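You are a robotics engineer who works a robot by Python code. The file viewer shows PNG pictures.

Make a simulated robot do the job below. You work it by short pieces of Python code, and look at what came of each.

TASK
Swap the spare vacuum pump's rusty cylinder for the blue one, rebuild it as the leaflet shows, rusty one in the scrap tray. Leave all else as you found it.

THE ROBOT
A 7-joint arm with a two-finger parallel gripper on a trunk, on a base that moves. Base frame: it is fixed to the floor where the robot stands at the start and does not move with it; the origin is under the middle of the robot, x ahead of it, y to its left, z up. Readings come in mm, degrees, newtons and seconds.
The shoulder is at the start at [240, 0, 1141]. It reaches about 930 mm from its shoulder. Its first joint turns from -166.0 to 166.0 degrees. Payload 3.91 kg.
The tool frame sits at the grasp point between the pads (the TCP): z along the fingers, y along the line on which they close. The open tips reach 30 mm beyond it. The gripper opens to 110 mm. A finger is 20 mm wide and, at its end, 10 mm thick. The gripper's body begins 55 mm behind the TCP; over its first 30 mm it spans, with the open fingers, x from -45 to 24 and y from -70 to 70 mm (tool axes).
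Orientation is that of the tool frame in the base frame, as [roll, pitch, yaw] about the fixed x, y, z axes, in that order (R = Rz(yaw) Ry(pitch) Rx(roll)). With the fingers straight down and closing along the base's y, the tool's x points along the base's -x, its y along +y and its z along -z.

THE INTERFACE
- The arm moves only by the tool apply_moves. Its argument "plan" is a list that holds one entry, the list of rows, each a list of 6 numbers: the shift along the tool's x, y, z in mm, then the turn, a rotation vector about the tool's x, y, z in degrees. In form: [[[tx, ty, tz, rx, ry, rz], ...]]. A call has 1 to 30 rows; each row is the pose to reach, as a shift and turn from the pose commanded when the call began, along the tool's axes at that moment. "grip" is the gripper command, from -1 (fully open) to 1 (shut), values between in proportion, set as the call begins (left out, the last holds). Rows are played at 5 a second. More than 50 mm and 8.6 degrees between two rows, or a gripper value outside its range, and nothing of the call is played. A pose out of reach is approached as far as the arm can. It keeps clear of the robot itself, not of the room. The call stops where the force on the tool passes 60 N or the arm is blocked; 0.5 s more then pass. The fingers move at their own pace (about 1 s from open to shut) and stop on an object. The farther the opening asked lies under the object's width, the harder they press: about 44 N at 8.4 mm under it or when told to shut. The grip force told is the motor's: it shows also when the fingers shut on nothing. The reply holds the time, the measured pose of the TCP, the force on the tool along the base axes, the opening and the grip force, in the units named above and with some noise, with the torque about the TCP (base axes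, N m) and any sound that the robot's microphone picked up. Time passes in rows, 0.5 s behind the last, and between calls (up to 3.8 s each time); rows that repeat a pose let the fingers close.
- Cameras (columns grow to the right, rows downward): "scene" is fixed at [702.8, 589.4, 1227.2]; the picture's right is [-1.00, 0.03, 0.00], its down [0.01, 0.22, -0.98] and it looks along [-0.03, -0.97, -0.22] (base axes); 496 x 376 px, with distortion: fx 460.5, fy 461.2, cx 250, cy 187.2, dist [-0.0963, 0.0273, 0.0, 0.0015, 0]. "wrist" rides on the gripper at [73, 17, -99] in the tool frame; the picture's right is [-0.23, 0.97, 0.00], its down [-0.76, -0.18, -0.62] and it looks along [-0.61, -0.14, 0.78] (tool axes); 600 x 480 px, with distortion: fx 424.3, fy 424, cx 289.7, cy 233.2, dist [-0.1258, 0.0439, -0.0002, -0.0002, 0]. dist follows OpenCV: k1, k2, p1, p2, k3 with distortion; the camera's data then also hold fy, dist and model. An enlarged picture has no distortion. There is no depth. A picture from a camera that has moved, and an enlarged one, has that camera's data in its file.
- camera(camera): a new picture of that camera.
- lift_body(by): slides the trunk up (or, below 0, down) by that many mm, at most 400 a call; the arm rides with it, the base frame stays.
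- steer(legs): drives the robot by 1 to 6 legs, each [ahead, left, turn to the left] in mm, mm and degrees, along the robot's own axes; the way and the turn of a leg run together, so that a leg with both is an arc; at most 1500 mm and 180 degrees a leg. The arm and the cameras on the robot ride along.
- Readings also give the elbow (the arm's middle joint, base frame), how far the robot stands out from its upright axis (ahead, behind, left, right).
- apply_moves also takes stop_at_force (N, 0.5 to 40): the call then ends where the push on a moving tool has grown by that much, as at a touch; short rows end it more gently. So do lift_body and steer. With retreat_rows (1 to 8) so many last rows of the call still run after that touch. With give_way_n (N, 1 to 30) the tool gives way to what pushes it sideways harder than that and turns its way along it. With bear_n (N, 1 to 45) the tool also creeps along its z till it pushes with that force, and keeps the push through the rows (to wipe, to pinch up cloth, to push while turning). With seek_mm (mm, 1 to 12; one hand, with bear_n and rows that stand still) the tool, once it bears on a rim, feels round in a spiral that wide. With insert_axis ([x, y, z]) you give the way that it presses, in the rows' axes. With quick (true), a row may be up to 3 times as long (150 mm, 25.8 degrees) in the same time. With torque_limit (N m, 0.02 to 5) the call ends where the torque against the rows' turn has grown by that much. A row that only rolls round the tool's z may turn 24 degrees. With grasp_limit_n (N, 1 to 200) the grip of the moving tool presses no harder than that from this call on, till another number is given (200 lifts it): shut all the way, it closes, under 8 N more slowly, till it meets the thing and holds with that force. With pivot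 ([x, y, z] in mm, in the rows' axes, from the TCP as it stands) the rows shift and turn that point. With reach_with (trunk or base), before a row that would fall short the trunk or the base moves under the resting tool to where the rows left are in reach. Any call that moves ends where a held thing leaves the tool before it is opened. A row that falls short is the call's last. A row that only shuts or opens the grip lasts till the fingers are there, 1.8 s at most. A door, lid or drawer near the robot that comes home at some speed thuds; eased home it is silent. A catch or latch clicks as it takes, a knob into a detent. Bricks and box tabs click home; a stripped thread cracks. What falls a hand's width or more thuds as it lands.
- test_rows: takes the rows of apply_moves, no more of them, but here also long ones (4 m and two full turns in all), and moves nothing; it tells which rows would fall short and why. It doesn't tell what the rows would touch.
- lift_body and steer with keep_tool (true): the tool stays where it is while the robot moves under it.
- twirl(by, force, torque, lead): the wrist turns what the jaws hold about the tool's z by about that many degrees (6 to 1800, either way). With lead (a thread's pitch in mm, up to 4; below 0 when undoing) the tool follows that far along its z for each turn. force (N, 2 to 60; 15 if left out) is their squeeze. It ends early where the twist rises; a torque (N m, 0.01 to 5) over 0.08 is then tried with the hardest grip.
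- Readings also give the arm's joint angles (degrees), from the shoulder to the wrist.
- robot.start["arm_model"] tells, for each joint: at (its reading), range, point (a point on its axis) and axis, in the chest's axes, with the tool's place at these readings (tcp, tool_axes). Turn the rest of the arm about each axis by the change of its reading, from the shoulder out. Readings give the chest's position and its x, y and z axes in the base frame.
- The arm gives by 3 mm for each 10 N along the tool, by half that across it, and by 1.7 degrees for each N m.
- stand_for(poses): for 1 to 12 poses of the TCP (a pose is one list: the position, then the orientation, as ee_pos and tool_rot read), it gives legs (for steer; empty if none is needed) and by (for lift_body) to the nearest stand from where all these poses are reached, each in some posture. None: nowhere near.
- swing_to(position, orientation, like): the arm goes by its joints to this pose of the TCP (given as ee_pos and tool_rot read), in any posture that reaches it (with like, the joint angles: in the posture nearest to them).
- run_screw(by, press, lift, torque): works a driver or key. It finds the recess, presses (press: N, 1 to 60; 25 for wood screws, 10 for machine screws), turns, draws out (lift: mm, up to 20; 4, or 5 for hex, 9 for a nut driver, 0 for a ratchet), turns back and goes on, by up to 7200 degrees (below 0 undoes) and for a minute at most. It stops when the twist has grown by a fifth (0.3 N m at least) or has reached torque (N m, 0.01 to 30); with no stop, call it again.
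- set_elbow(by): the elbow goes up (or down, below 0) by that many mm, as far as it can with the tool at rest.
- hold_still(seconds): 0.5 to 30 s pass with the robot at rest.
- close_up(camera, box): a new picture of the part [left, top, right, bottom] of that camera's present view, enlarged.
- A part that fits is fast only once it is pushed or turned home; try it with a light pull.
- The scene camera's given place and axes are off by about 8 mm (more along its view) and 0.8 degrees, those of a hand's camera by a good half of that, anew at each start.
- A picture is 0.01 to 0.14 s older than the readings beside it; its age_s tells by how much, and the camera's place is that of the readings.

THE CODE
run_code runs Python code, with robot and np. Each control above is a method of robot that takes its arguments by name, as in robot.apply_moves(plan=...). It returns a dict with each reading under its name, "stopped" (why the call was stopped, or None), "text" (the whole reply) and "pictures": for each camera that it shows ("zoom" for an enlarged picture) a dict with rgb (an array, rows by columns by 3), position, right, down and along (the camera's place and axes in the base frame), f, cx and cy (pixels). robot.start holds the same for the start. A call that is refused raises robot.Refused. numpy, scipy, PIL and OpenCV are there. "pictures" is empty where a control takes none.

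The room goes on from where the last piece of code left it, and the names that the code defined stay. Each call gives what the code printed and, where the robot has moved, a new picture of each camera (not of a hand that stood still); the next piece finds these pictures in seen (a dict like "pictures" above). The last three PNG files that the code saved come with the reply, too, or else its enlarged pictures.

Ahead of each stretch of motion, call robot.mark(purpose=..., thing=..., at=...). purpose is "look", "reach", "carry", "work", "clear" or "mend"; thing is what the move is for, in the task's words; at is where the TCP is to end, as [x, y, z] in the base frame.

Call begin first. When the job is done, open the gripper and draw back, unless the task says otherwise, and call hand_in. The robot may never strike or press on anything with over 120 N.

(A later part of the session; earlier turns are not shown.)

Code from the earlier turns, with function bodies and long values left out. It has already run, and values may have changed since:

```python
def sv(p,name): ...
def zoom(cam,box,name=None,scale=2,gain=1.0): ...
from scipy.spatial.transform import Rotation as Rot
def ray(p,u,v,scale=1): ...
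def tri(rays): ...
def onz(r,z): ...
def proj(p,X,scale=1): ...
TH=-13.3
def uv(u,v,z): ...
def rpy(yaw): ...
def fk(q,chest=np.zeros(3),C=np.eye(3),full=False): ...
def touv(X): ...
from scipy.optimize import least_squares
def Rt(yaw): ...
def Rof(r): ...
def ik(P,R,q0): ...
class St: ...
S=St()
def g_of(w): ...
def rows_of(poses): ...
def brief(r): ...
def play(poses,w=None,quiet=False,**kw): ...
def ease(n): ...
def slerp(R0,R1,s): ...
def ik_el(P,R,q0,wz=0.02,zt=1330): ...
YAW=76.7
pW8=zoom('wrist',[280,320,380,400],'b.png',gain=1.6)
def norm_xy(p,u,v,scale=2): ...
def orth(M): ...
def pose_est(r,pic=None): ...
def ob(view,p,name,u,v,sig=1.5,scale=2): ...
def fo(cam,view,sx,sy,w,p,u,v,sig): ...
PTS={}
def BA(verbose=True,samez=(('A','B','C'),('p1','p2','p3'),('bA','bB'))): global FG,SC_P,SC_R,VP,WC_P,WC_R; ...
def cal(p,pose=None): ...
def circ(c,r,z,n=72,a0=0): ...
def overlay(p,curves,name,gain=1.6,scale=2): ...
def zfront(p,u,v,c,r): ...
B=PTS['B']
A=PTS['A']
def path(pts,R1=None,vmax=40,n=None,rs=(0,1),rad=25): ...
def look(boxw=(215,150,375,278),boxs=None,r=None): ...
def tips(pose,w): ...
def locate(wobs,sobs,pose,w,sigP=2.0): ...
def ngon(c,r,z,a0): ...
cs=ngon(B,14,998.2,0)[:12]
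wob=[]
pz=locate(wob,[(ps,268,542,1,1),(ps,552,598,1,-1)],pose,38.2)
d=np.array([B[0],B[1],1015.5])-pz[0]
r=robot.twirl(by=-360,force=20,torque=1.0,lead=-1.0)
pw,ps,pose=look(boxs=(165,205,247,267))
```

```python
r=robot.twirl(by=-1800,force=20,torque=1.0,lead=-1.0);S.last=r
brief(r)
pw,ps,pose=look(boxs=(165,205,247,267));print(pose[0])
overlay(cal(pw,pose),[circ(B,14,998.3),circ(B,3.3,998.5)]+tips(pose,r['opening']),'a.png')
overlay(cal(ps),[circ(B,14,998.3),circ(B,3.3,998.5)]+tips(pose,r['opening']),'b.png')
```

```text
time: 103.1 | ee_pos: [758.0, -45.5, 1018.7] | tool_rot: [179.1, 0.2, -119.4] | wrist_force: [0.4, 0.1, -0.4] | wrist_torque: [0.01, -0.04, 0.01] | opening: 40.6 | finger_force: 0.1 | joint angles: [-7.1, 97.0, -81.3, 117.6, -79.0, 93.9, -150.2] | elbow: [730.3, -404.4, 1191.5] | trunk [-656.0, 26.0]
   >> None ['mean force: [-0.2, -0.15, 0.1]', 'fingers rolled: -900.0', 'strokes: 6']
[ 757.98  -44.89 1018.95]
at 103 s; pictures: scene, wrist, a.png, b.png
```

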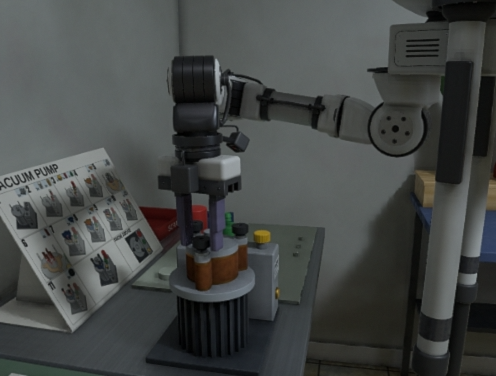

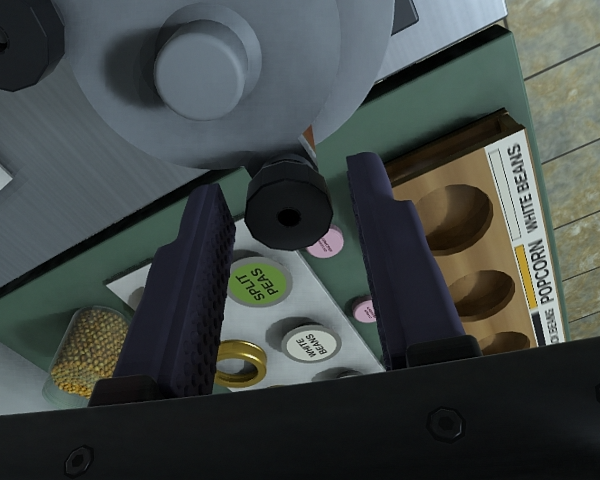

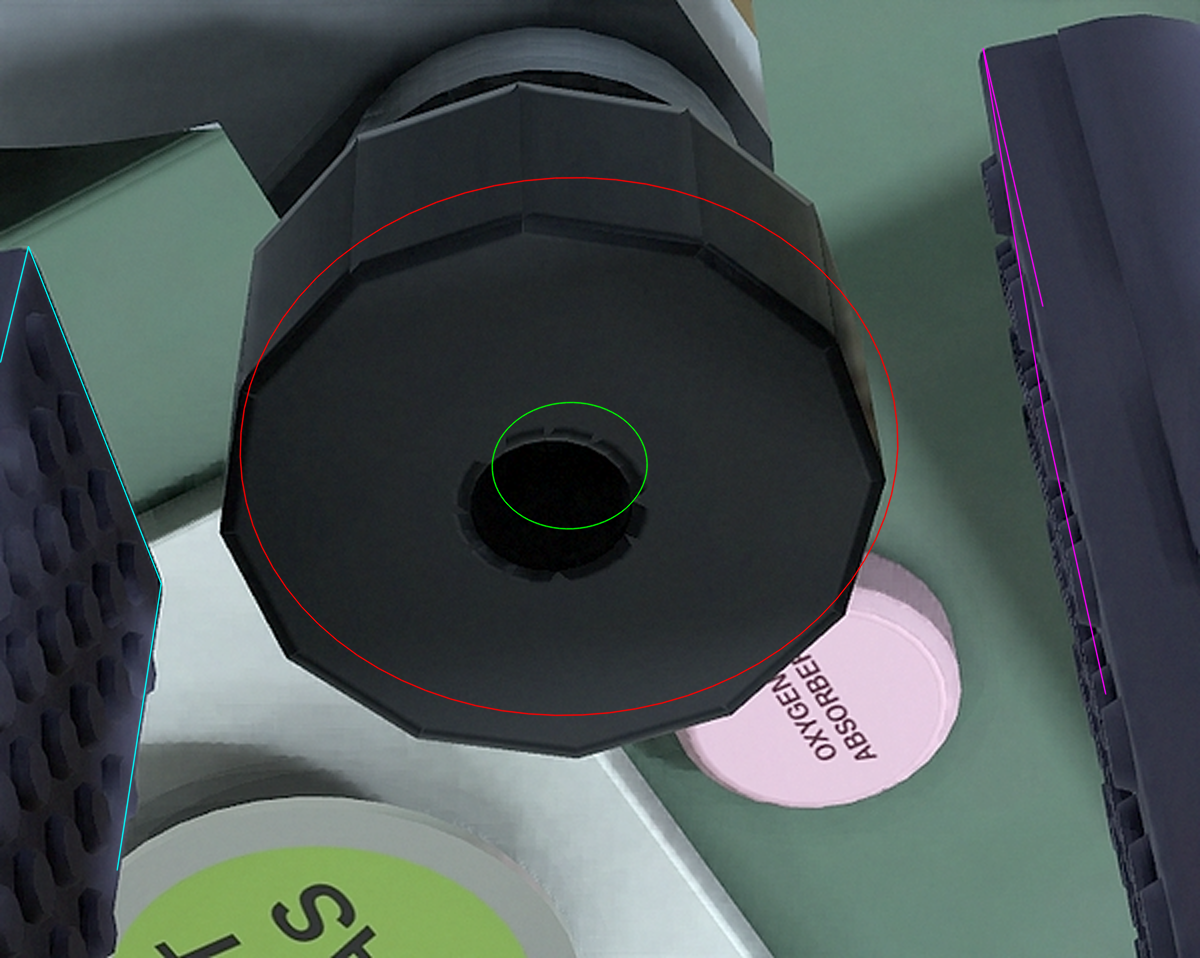

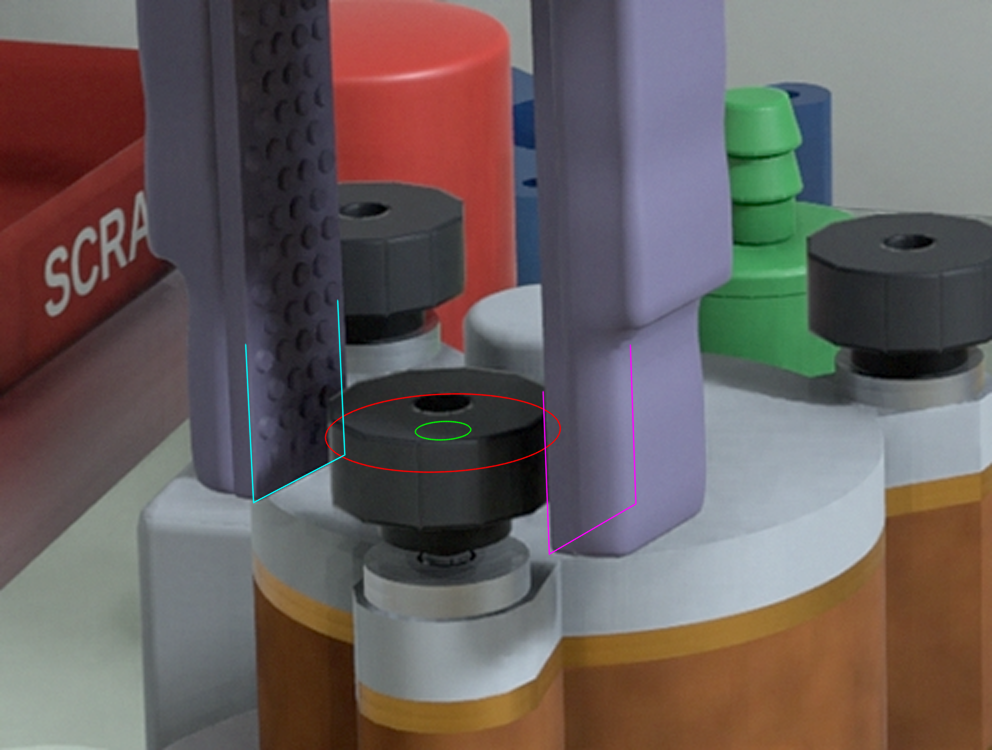

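```python
print(r['text'])
r=robot.twirl(by=-1800,force=20,torque=1.0,lead=-1.0);S.last=r
brief(r)
pw,ps,pose=look(boxs=(165,205,247,267));print(pose[0])
overlay(cal(pw,pose),[circ(B,14,998.3),circ(B,3.3,998.5)]+tips(pose,r['opening']),'a.png')
overlay(cal(ps),[circ(B,14,998.3),circ(B,3.3,998.5)]+tips(pose,r['opening']),'b.png')
```

```text
time: 103.1
ee_pos: [758.0, -45.5, 1018.7]
tool_rot: [179.1, 0.2, -119.4]
wrist_force: [0.4, 0.1, -0.4]
mean force: [-0.2, -0.15, 0.1]
wrist_torque: [0.01, -0.04, 0.01]
opening: 40.6
finger_force: 0.1
joint angles: [-7.1, 97.0, -81.3, 117.6, -79.0, 93.9, -150.2]
elbow: [730.3, -404.4, 1191.5]
trunk travel left (down, up): [-656.0, 26.0]
robot x, y, heading: [202.6, -126.7, -35.6]
stands out: [659.0, 340.0, 441.0, 340.0]
chest position: [315.5, -211.0, 1141.0]
chest axes: [[0.8166, -0.5772, 0.0], [0.5772, 0.8166, 0.0], [0.0, 0.0, 1.0]]
fingers rolled: -900.0
strokes: 6
time: 119.5 | ee_pos: [758.2, -43.7, 1023.9] | tool_rot: [179.1, 0.1, -119.4] | wrist_force: [0.7, 0.7, 0.5] | wrist_torque: [0.02, 0.01, 0.02] | opening: 25.2 | finger_force: 16.7 | joint angles: [-7.4, 97.2, -80.7, 117.0, -78.6, 94.4, -150.3] | elbow: [728.8, -404.8, 1190.9] | trunk [-657.0, 26.0]
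   >> it has come off its thread and is still held ['fingers rolled: -180.0', 'strokes: 2', 'stopped: it has come off its thread and is still held']
[ 759.39  -43.72 1023.94]
at 119 s; pictures: scene, wrist, a.png, b.png
```

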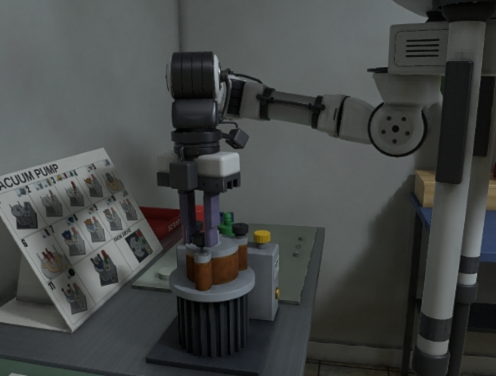

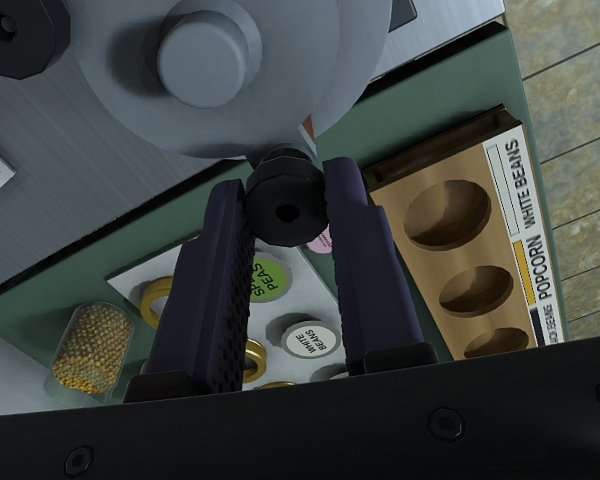

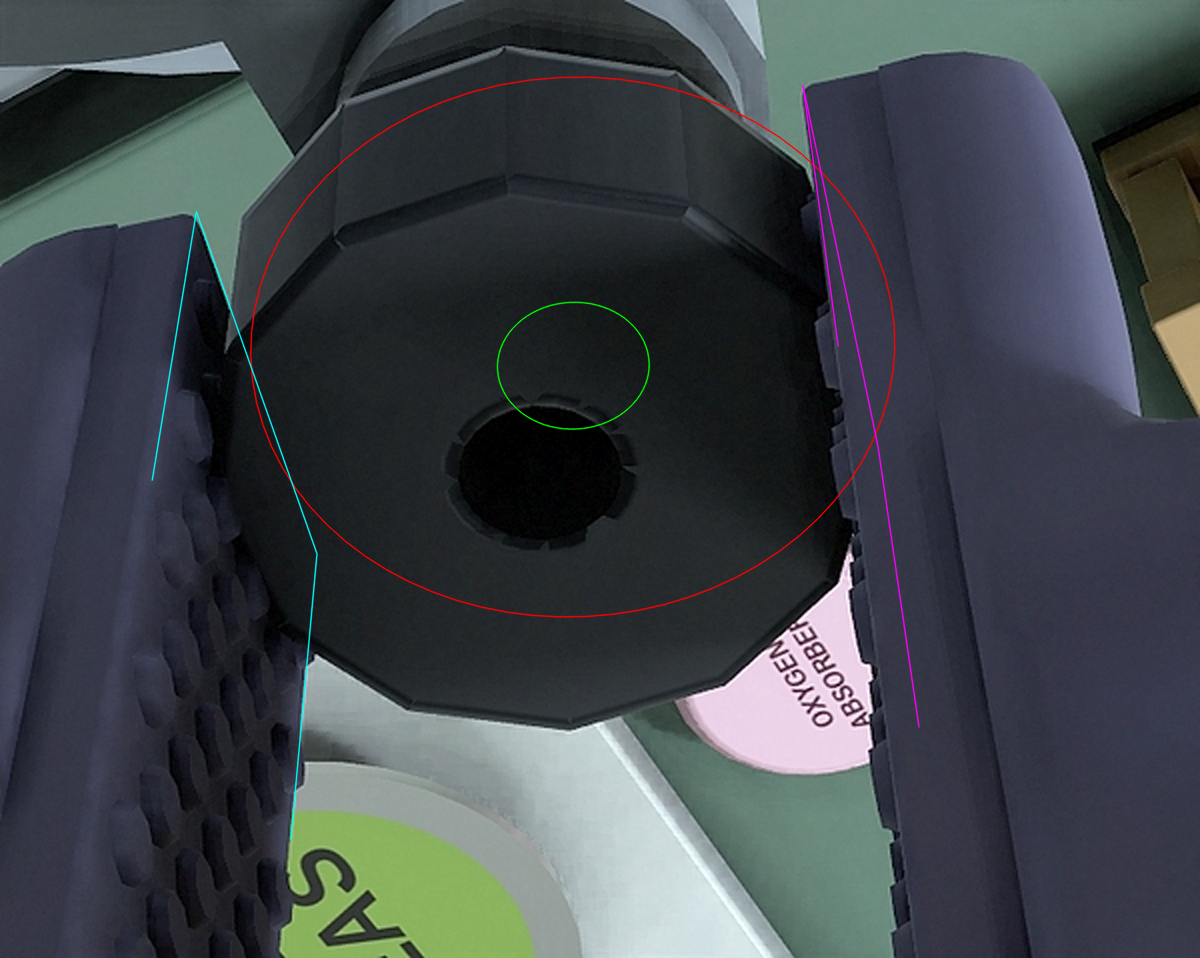

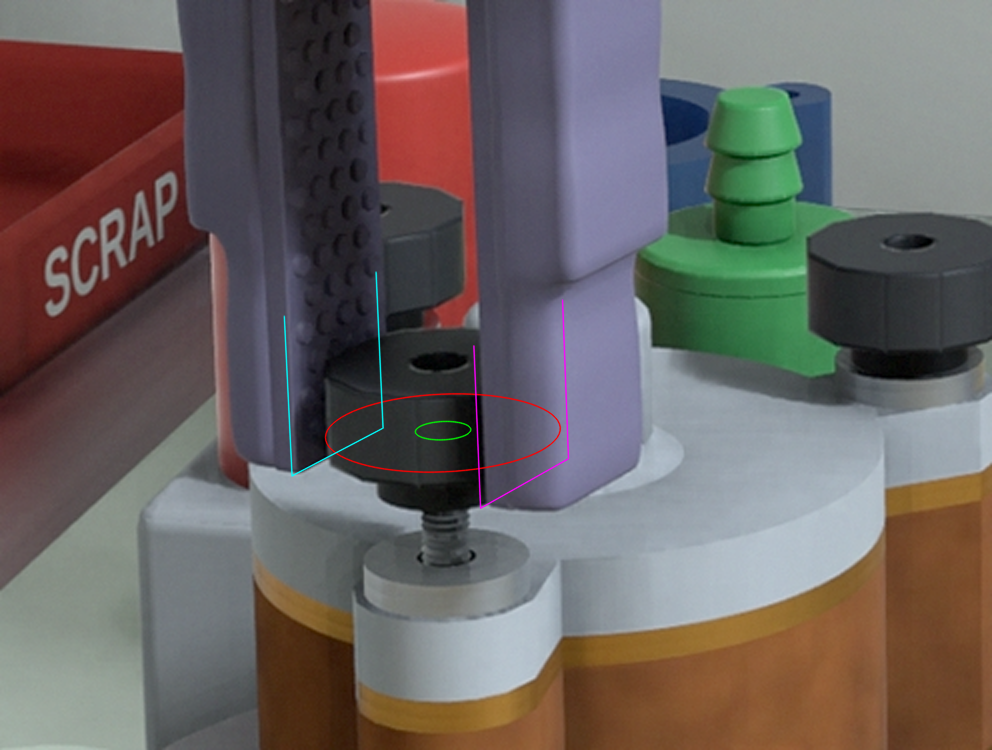

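```python
w8=cal(pW8,VP['2'])
rp=np.linalg.norm(onz(ray(w8,193,459,2),814.5)-onz(ray(w8,282,459,2),814.5))/2
ZM=zfront(w8,237,379,PTS['p1'],rp);print('post r',rp,'mat z',ZM,zfront(w8,775,472,PTS['ring'],np.linalg.norm(onz(ray(w8,702,586,2),817.7)-onz(ray(w8,852,586,2),817.7))/2))
def resync(r,pic=None):
    P,R=pose_est(r,pic)
    Pf,Rf=fk(r['joint angles'],np.array(r['chest position']),np.array(r['chest axes']).T)
    S.P=(2*P+Pf)/3 if pic is not None else (P+Pf)/2;S.R=R
    return S.P
print(resync(r,pw))
NUTPARK={'B':uv(775,-270,0),'A':uv(775,-215,0),'C':uv(775,-160,0)}
PY=151.7
def Z(p,z): return np.array([p[0],p[1],z],float)
pk=NUTPARK['B'];zt=ZM+32.9
poses=path([Z(S.P,1075),Z(uv(765,-150,0),1075),Z(pk,960),Z(pk,zt+8)],Rt(PY),vmax=40,rs=(0.08,0.85),rad=[32,60,60])
print(len(poses),robot.test_rows(plan=[rows_of(poses)])['text'])
robot.mark(purpose='carry',thing='first thumb nut to the mat',at=[float(x) for x in Z(pk,zt)])
r=play(poses)
```

```text
post r 5.8270068219311755 mat z 806.5066316729403 806.9520245739348
[ 759.39  -43.94 1024.1 ]
18 every row is in reach
time: 123.4 | ee_pos: [691.1, -442.6, 849.5] | tool_rot: [-179.9, -0.1, 151.9] | wrist_force: [0.3, -0.1, -1.0] | wrist_torque: [0.0, 0.02, 0.01] | opening: 25.2 | finger_force: 42.3 | joint angles: [62.0, 85.3, -103.3, 132.6, -102.4, 83.7, -115.2] | elbow: [385.0, -627.4, 1103.1] | trunk [-657.0, 26.0]
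   >> None ["joints allow a turn about the tool's z of: [300.0, -60.0]"]
   meas-cmd [-1.   -1.55  2.09]
at 123 s; pictures: scene, wrist
```

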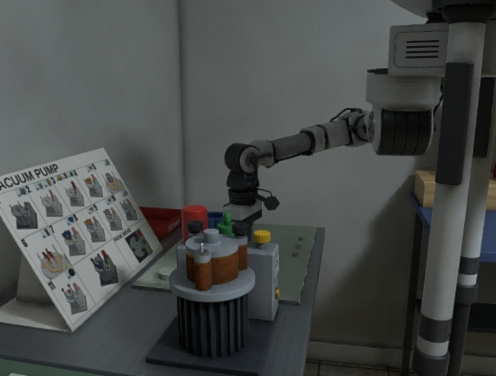

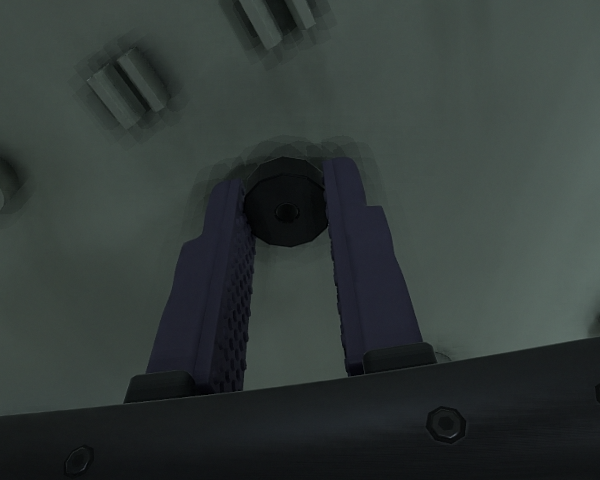

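```python
def down(dz,step=2.5,F=3,**kw):
    n=int(np.ceil(dz/step));P0=S.P.copy()
    r=play([(P0-[0,0,dz*(i+1)/n],S.R) for i in range(n)],stop_at_force=F,**kw)
    return r
Pb=S.P.copy()
r=down(13,step=2.2)
pw,ps,pose=look(boxs=(165,205,247,267));print(pose[0])
overlay(cal(pw,pose),tips(pose,r['opening']),'a.png',gain=3)
overlay(cal(ps),[circ(B,3,985),circ(B,2,995)],'b.png')
```

```text
time: 125.0 | ee_pos: [692.3, -441.5, 841.4] | tool_rot: [-179.9, -0.1, 151.9] | wrist_force: [-0.4, -0.8, 0.4] | wrist_torque: [0.01, -0.03, 0.0] | opening: 25.2 | finger_force: 41.6 | joint angles: [61.7, 84.9, -104.4, 132.2, -103.4, 83.1, -115.0] | elbow: [387.4, -628.4, 1097.0] | trunk [-655.0, 28.0]
   >> stopped in row 5: the force on the tool changed by as much as was asked; the commanded pose now lies on the row's line, as far along as the tool got ["joints allow a turn about the tool's z of: [300.0, -60.0]", "stopped in row 5: the force on the tool changed by as much as was asked; the commanded pose now lies on the row's line, as far along as the tool got"]
   meas-cmd [ 0.2  -0.45  6.99]
[ 692.18 -441.18  841.3 ]
at 125 s; pictures: scene, wrist, a.png, b.png
```

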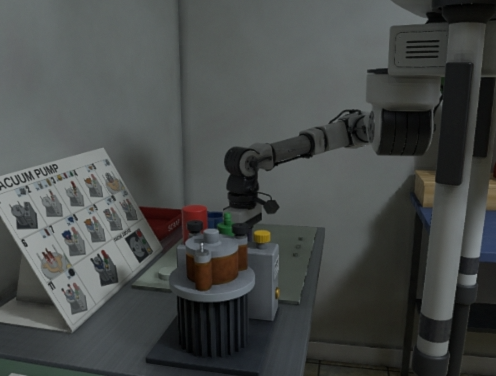

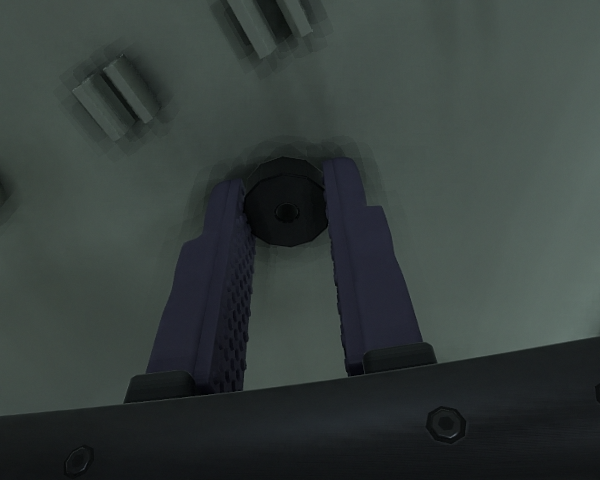

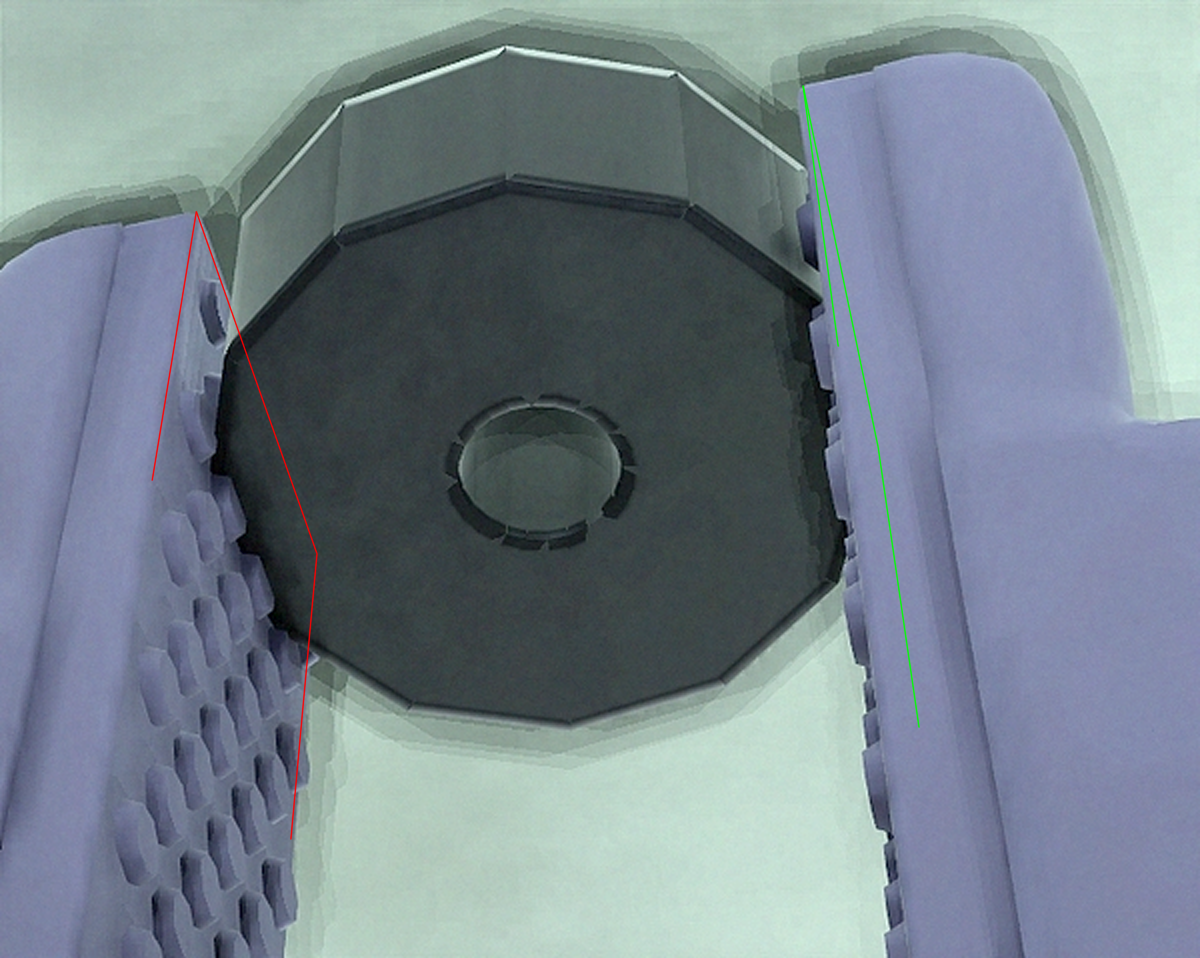

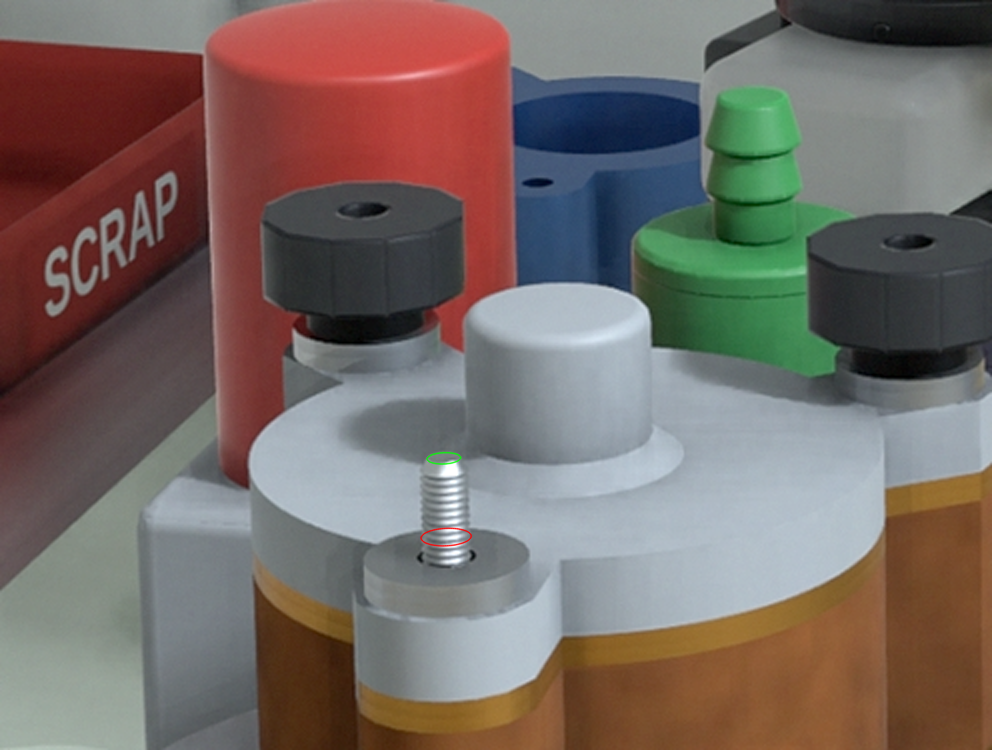

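```python
S.P=Z(S.P,841.0)
PARK={'nutB':(np.array([692.2,-441.3,841.0]),151.8)}
robot.mark(purpose='clear',thing='first thumb nut',at=[float(x) for x in Z(S.P,870)])
r=play([(S.P,S.R)],w=40,quiet=True)
pw,ps,pose=look();overlay(cal(pw,pose),tips(pose,r['opening']),'c.png',gain=3)
tg=Z(A,1040)
robot.mark(purpose='reach',thing='second thumb nut',at=[float(x) for x in Z(A,1015.5)])
poses=path([Z(S.P,930),Z(uv(735,-150,0),1075),Z(A,1075),tg],Rt(YAW-15),vmax=40,rs=(0.1,0.85),rad=[60,60,30])
print(len(poses));r=play(poses)
pw,ps,pose=look(boxw=(215,100,375,228),boxs=(200,195,282,257));print(pose[0])
overlay(cal(pw,pose),[ngon(A,14,998.3,0),circ(A,3.3,998.5)]+tips(pose,r['opening']),'a.png')
overlay(cal(ps),[circ(A,14,998.3),circ(A,3.3,998.5)]+tips(pose,r['opening']),'b.png')
```

```text
18
time: 129.8 | ee_pos: [699.7, -114.4, 1039.8] | tool_rot: [179.8, -0.1, 61.9] | wrist_force: [0.4, -0.1, -0.8] | wrist_torque: [0.0, -0.03, 0.0] | opening: 39.9 | finger_force: 0.0 | joint angles: [7.2, 105.8, -77.8, 132.4, -70.5, 88.1, 29.5] | elbow: [676.7, -479.1, 1247.4] | trunk [-655.0, 28.0]
   >> None ["joints allow a turn about the tool's z of: [150.0, -200.0]"]
   meas-cmd [-1.51  1.91 -0.2 ]
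[ 700.3  -114.6  1039.61]
at 130 s; pictures: scene, wrist, c.png, a.png, b.png
```

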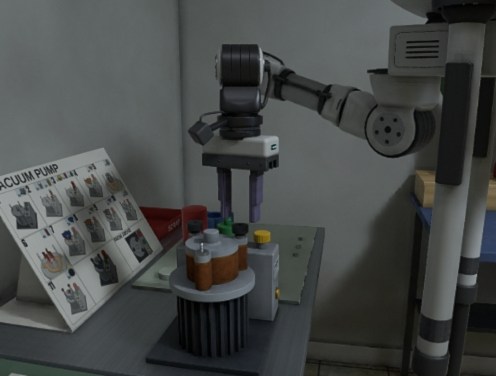

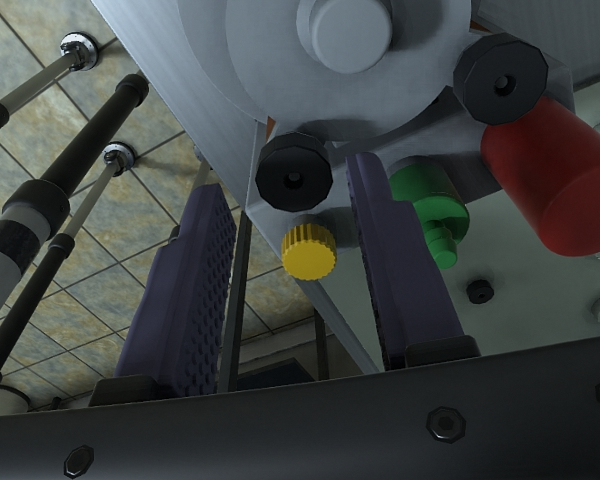

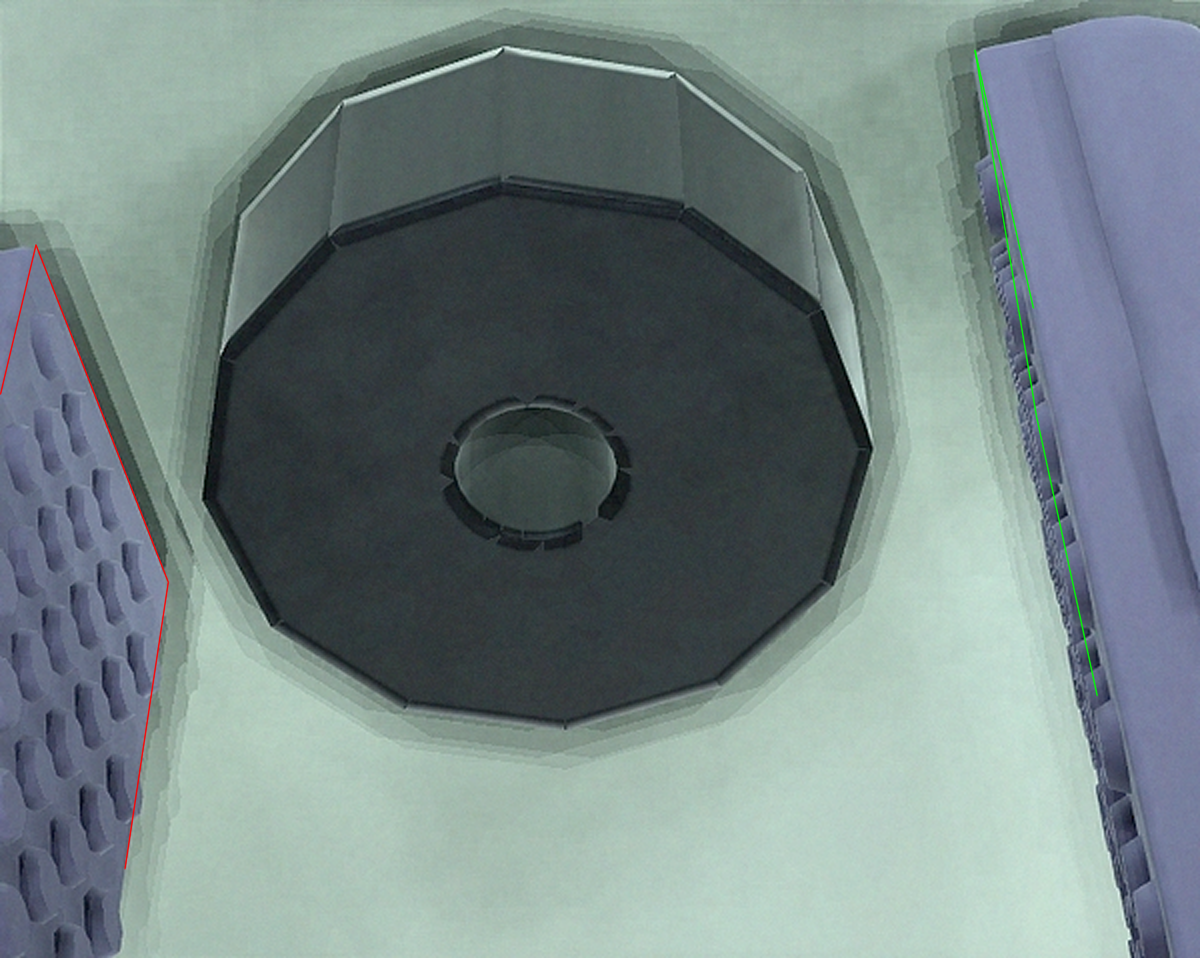

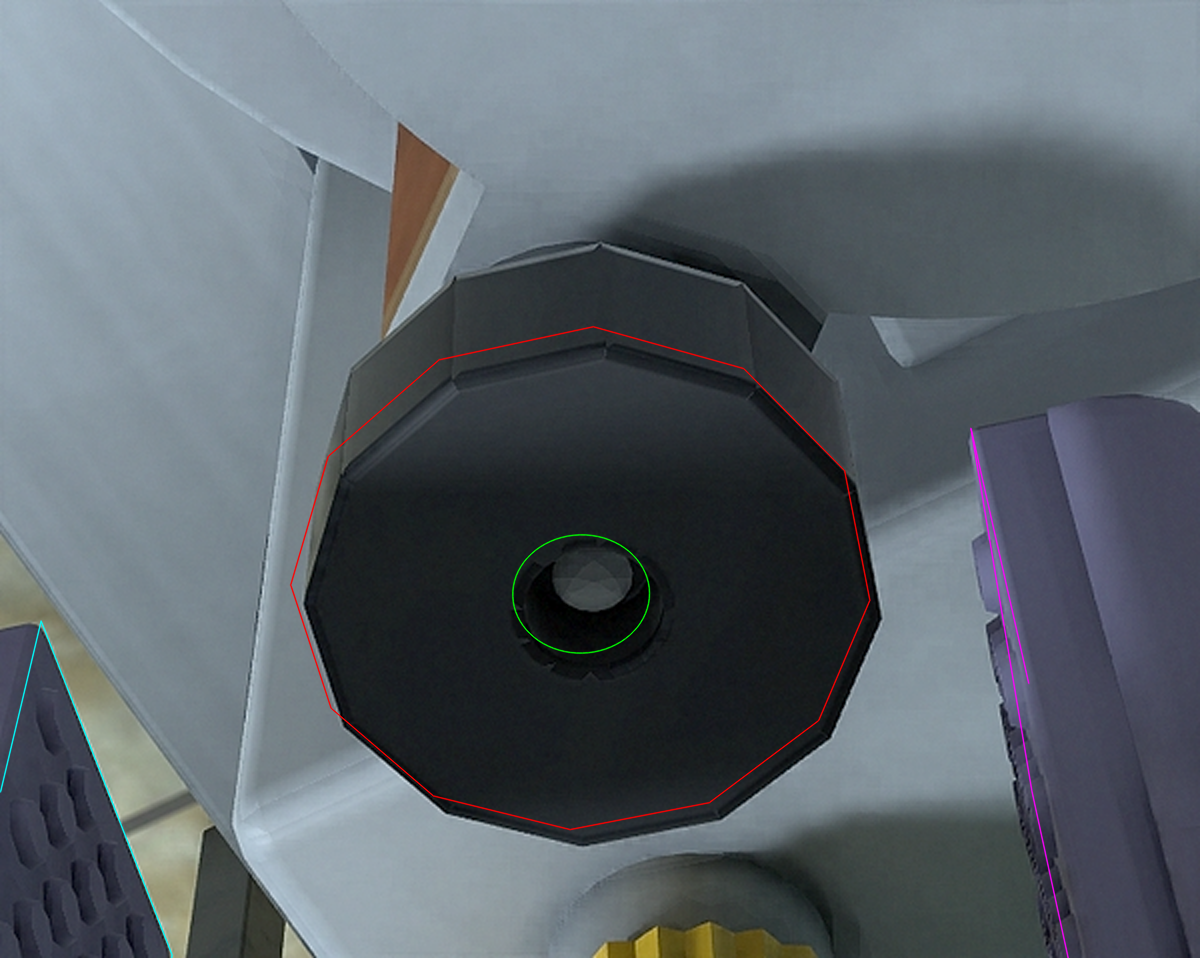

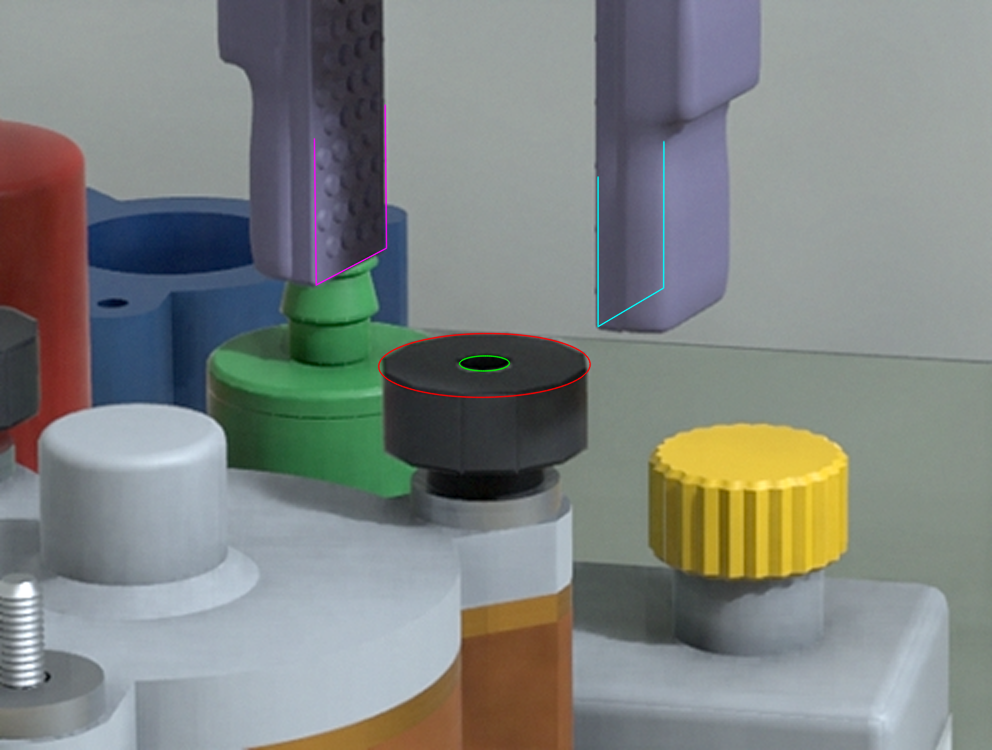

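```python
pw,ps,pose=look(boxw=(215,100,375,228),boxs=(200,195,282,257));print(pose[0],pw['position'])
overlay(cal(pw,pose),[ngon(A,14,998.3,0),circ(A,3.3,998.5)]+tips(pose,r['opening']),'a.png')
def nutobs(pw,pose,c,z,qs,a0=0):
    cs=ngon(c,14,z,a0)[:12];wob=[]
    for q in qs:
        pr=proj(cal(pw,pose),cs,2);i=np.argmin(np.linalg.norm(pr-q,axis=1));wob.append((pw,*q,cs[i]))
    return wob
wob=nutobs(pw,pose,A,998.2,[(304,603),(881,618),(582,846),(445,813),(720,818),(343,726),(831,737)])
pz=locate(wob,[(ps,317,285,1,1),(ps,598,329,1,-1)],pose,39.9)
print(pz[0],pz[0]-S.P,Rot.from_matrix(pz[1]).as_euler('xyz',degrees=True))
```

```text
[ 700.3  -114.6  1039.61] [ 749.9  -58.4 1138.3]
resid [ 0.15 -0.18  0.05 -0.15 -0.01 -0.28  0.3  -0.39  0.21  0.16  0.43 -0.41
 -0.39 -0.03 -1.38  1.21 -0.75  0.2 ]
[ 700.45 -113.44 1039.49] [-0.76  2.87 -0.51] [179.75  -0.1   61.85]
at 130 s; pictures: a.png
```

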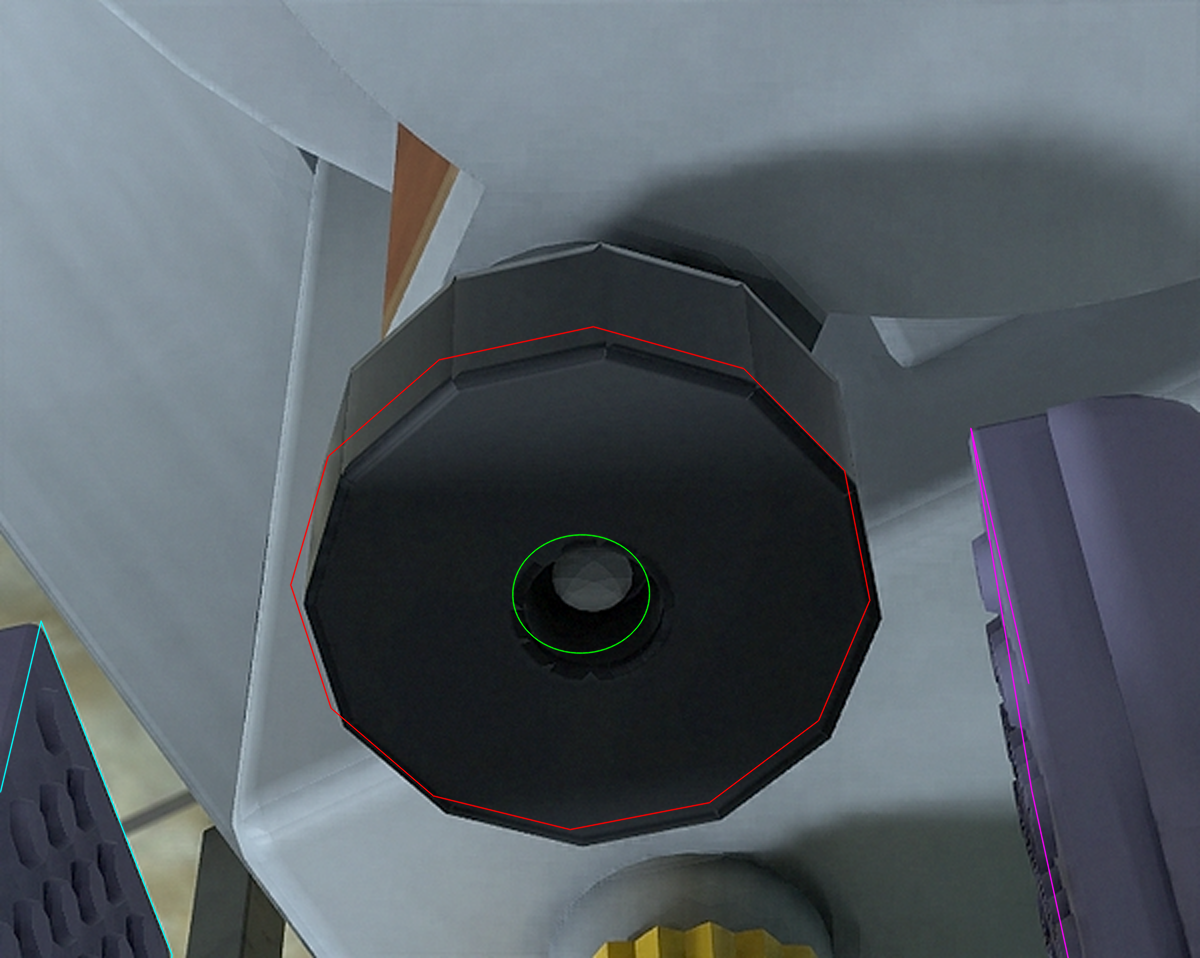

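```python
S.P=pz[0]+0.2*(S.P-pz[0]);S.R=pz[1]
r=play(path([Z(A,1015.5)],Rt(YAW-15),vmax=10),w=35)
pw,ps,pose=look(boxs=(200,195,282,257));print(pose[0])
overlay(cal(pw,(Z(A,1015.5),pose[1])),[ngon(A,14,998.3,0),circ(A,3.3,998.5)],'a.png')
overlay(cal(ps),[circ(A,14,998.3),circ(A,3.3,998.5)]+tips((Z(A,1015.5),pose[1]),r['opening']),'b.png')
```

```text
time: 131.1 | ee_pos: [701.3, -118.2, 1015.8] | tool_rot: [-179.8, 0.1, 61.8] | wrist_force: [-0.4, -0.5, 0.4] | wrist_torque: [-0.01, 0.02, 0.0] | opening: 35.2 | finger_force: 0.1 | joint angles: [7.5, 104.3, -81.4, 133.4, -73.5, 86.3, 29.5] | elbow: [677.3, -479.3, 1234.0] | trunk [-655.0, 28.0]
   >> None ["joints allow a turn about the tool's z of: [150.0, -200.0]"]
   meas-cmd [ 0.09 -1.89  0.3 ]
[ 701.37 -118.3  1015.04]
at 131 s; pictures: scene, wrist, a.png, b.png
```

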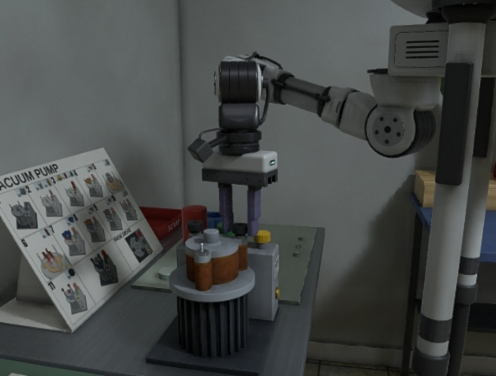

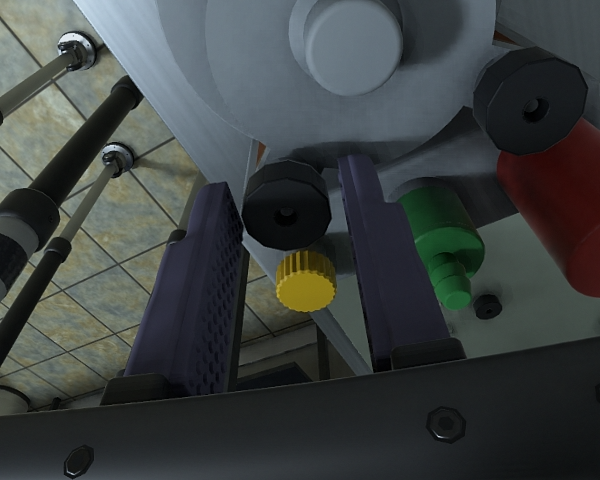

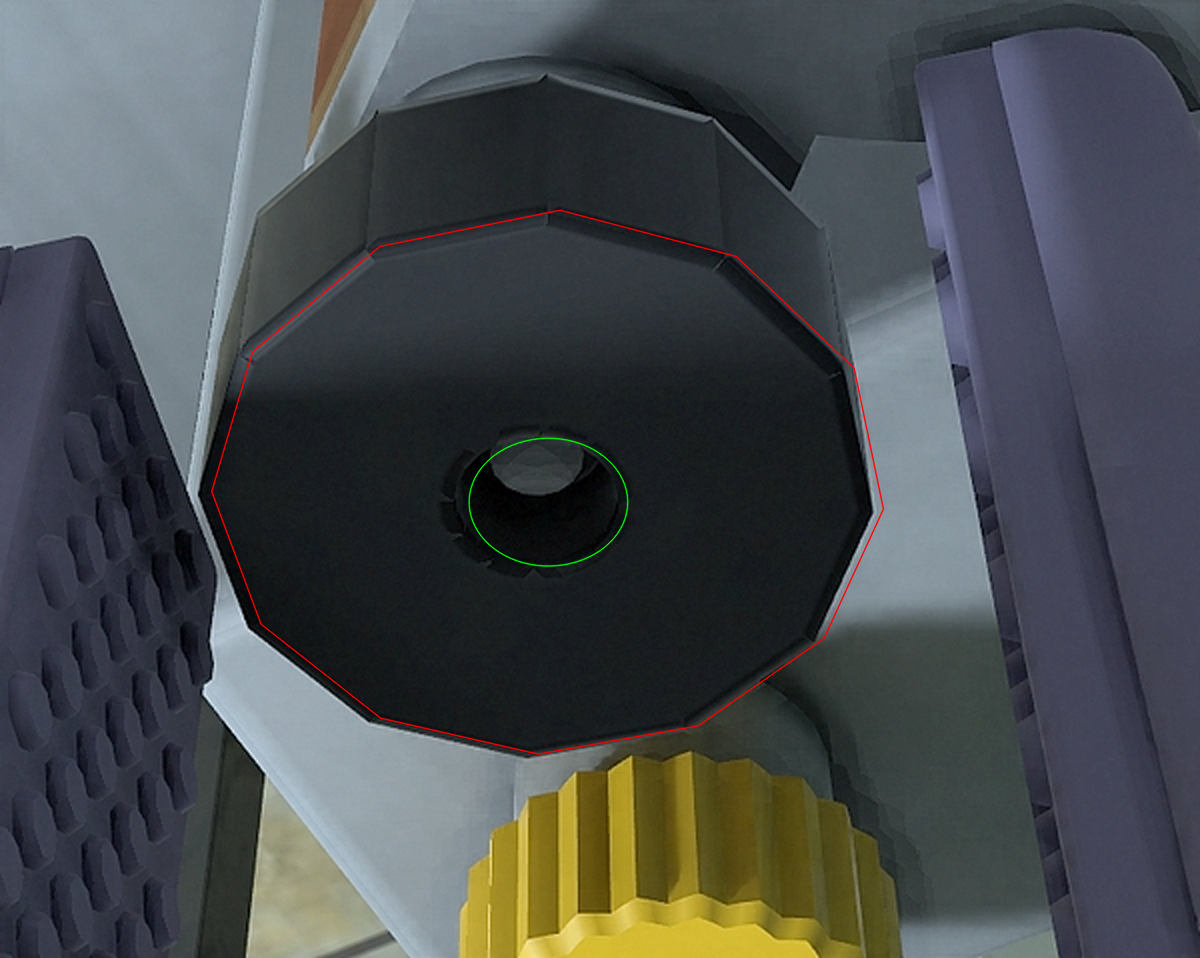

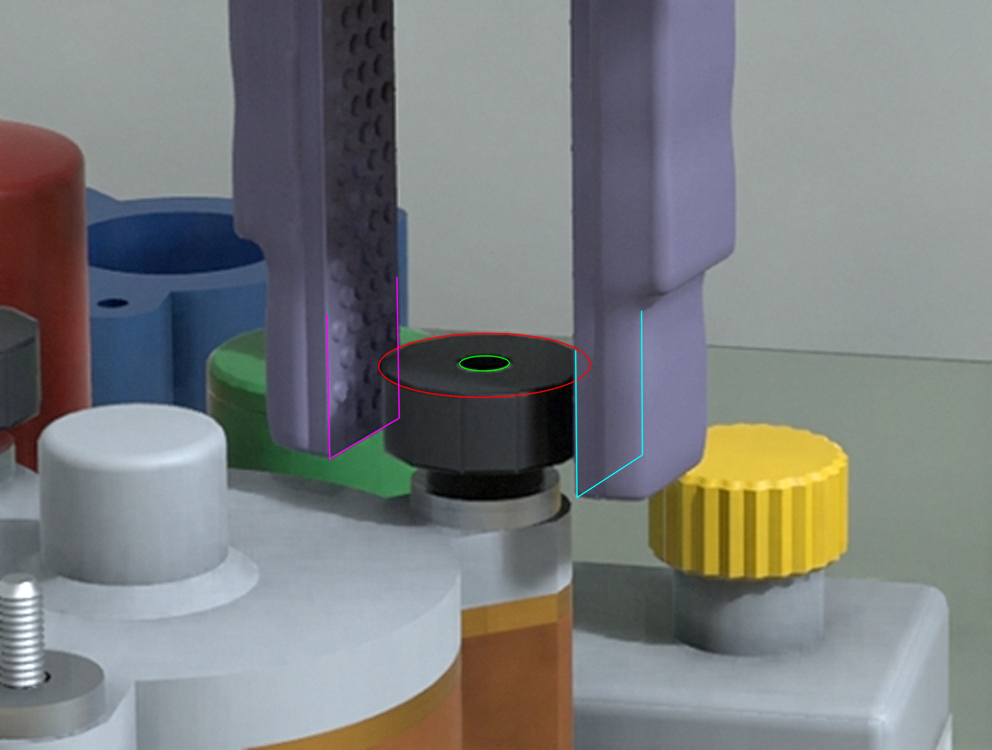

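```python
robot.mark(purpose='work',thing='second thumb nut: unscrew',at=[float(x) for x in Z(A,1024)])
for k in range(2):
    r=robot.twirl(by=-1800,force=20,torque=1.0,lead=-1.0);S.last=r
    brief(r)
    if r['stopped']: break
pw,ps,pose=look(boxs=(200,195,282,257));print(pose[0])
overlay(cal(pw,pose),tips(pose,r['opening']),'a.png')
overlay(cal(ps),[circ(A,14,998.3),circ(A,3.3,998.5)]+tips(pose,r['opening']),'b.png')
```

```text
time: 192.3 | ee_pos: [700.2, -116.0, 1017.7] | tool_rot: [-179.5, 0.5, -118.8] | wrist_force: [-0.6, 0.6, 0.6] | wrist_torque: [0.0, -0.02, 0.02] | opening: 40.4 | finger_force: 0.0 | joint angles: [5.4, 93.8, -76.5, 133.8, -78.4, 96.9, -146.9] | elbow: [688.5, -475.7, 1172.6] | trunk [-654.0, 28.0]
   >> None ['mean force: [0.07, -0.12, 0.08]', 'fingers rolled: -900.0', 'strokes: 6']
time: 234.3 | ee_pos: [701.0, -116.9, 1024.4] | tool_rot: [-179.9, 0.8, -119.2] | wrist_force: [0.0, -0.1, -0.1] | wrist_torque: [0.03, 0.03, -0.01] | opening: 25.2 | finger_force: 17.5 | joint angles: [6.0, 95.1, -76.0, 133.6, -77.1, 95.8, -147.2] | elbow: [684.8, -478.5, 1183.6] | trunk [-654.0, 28.0]
   >> it has come off its thread and is still held ['fingers rolled: -540.0', 'strokes: 4', 'stopped: it has come off its thread and is still held']
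[ 700.74 -117.08 1023.58]
at 234 s; pictures: scene, wrist, a.png, b.png
```

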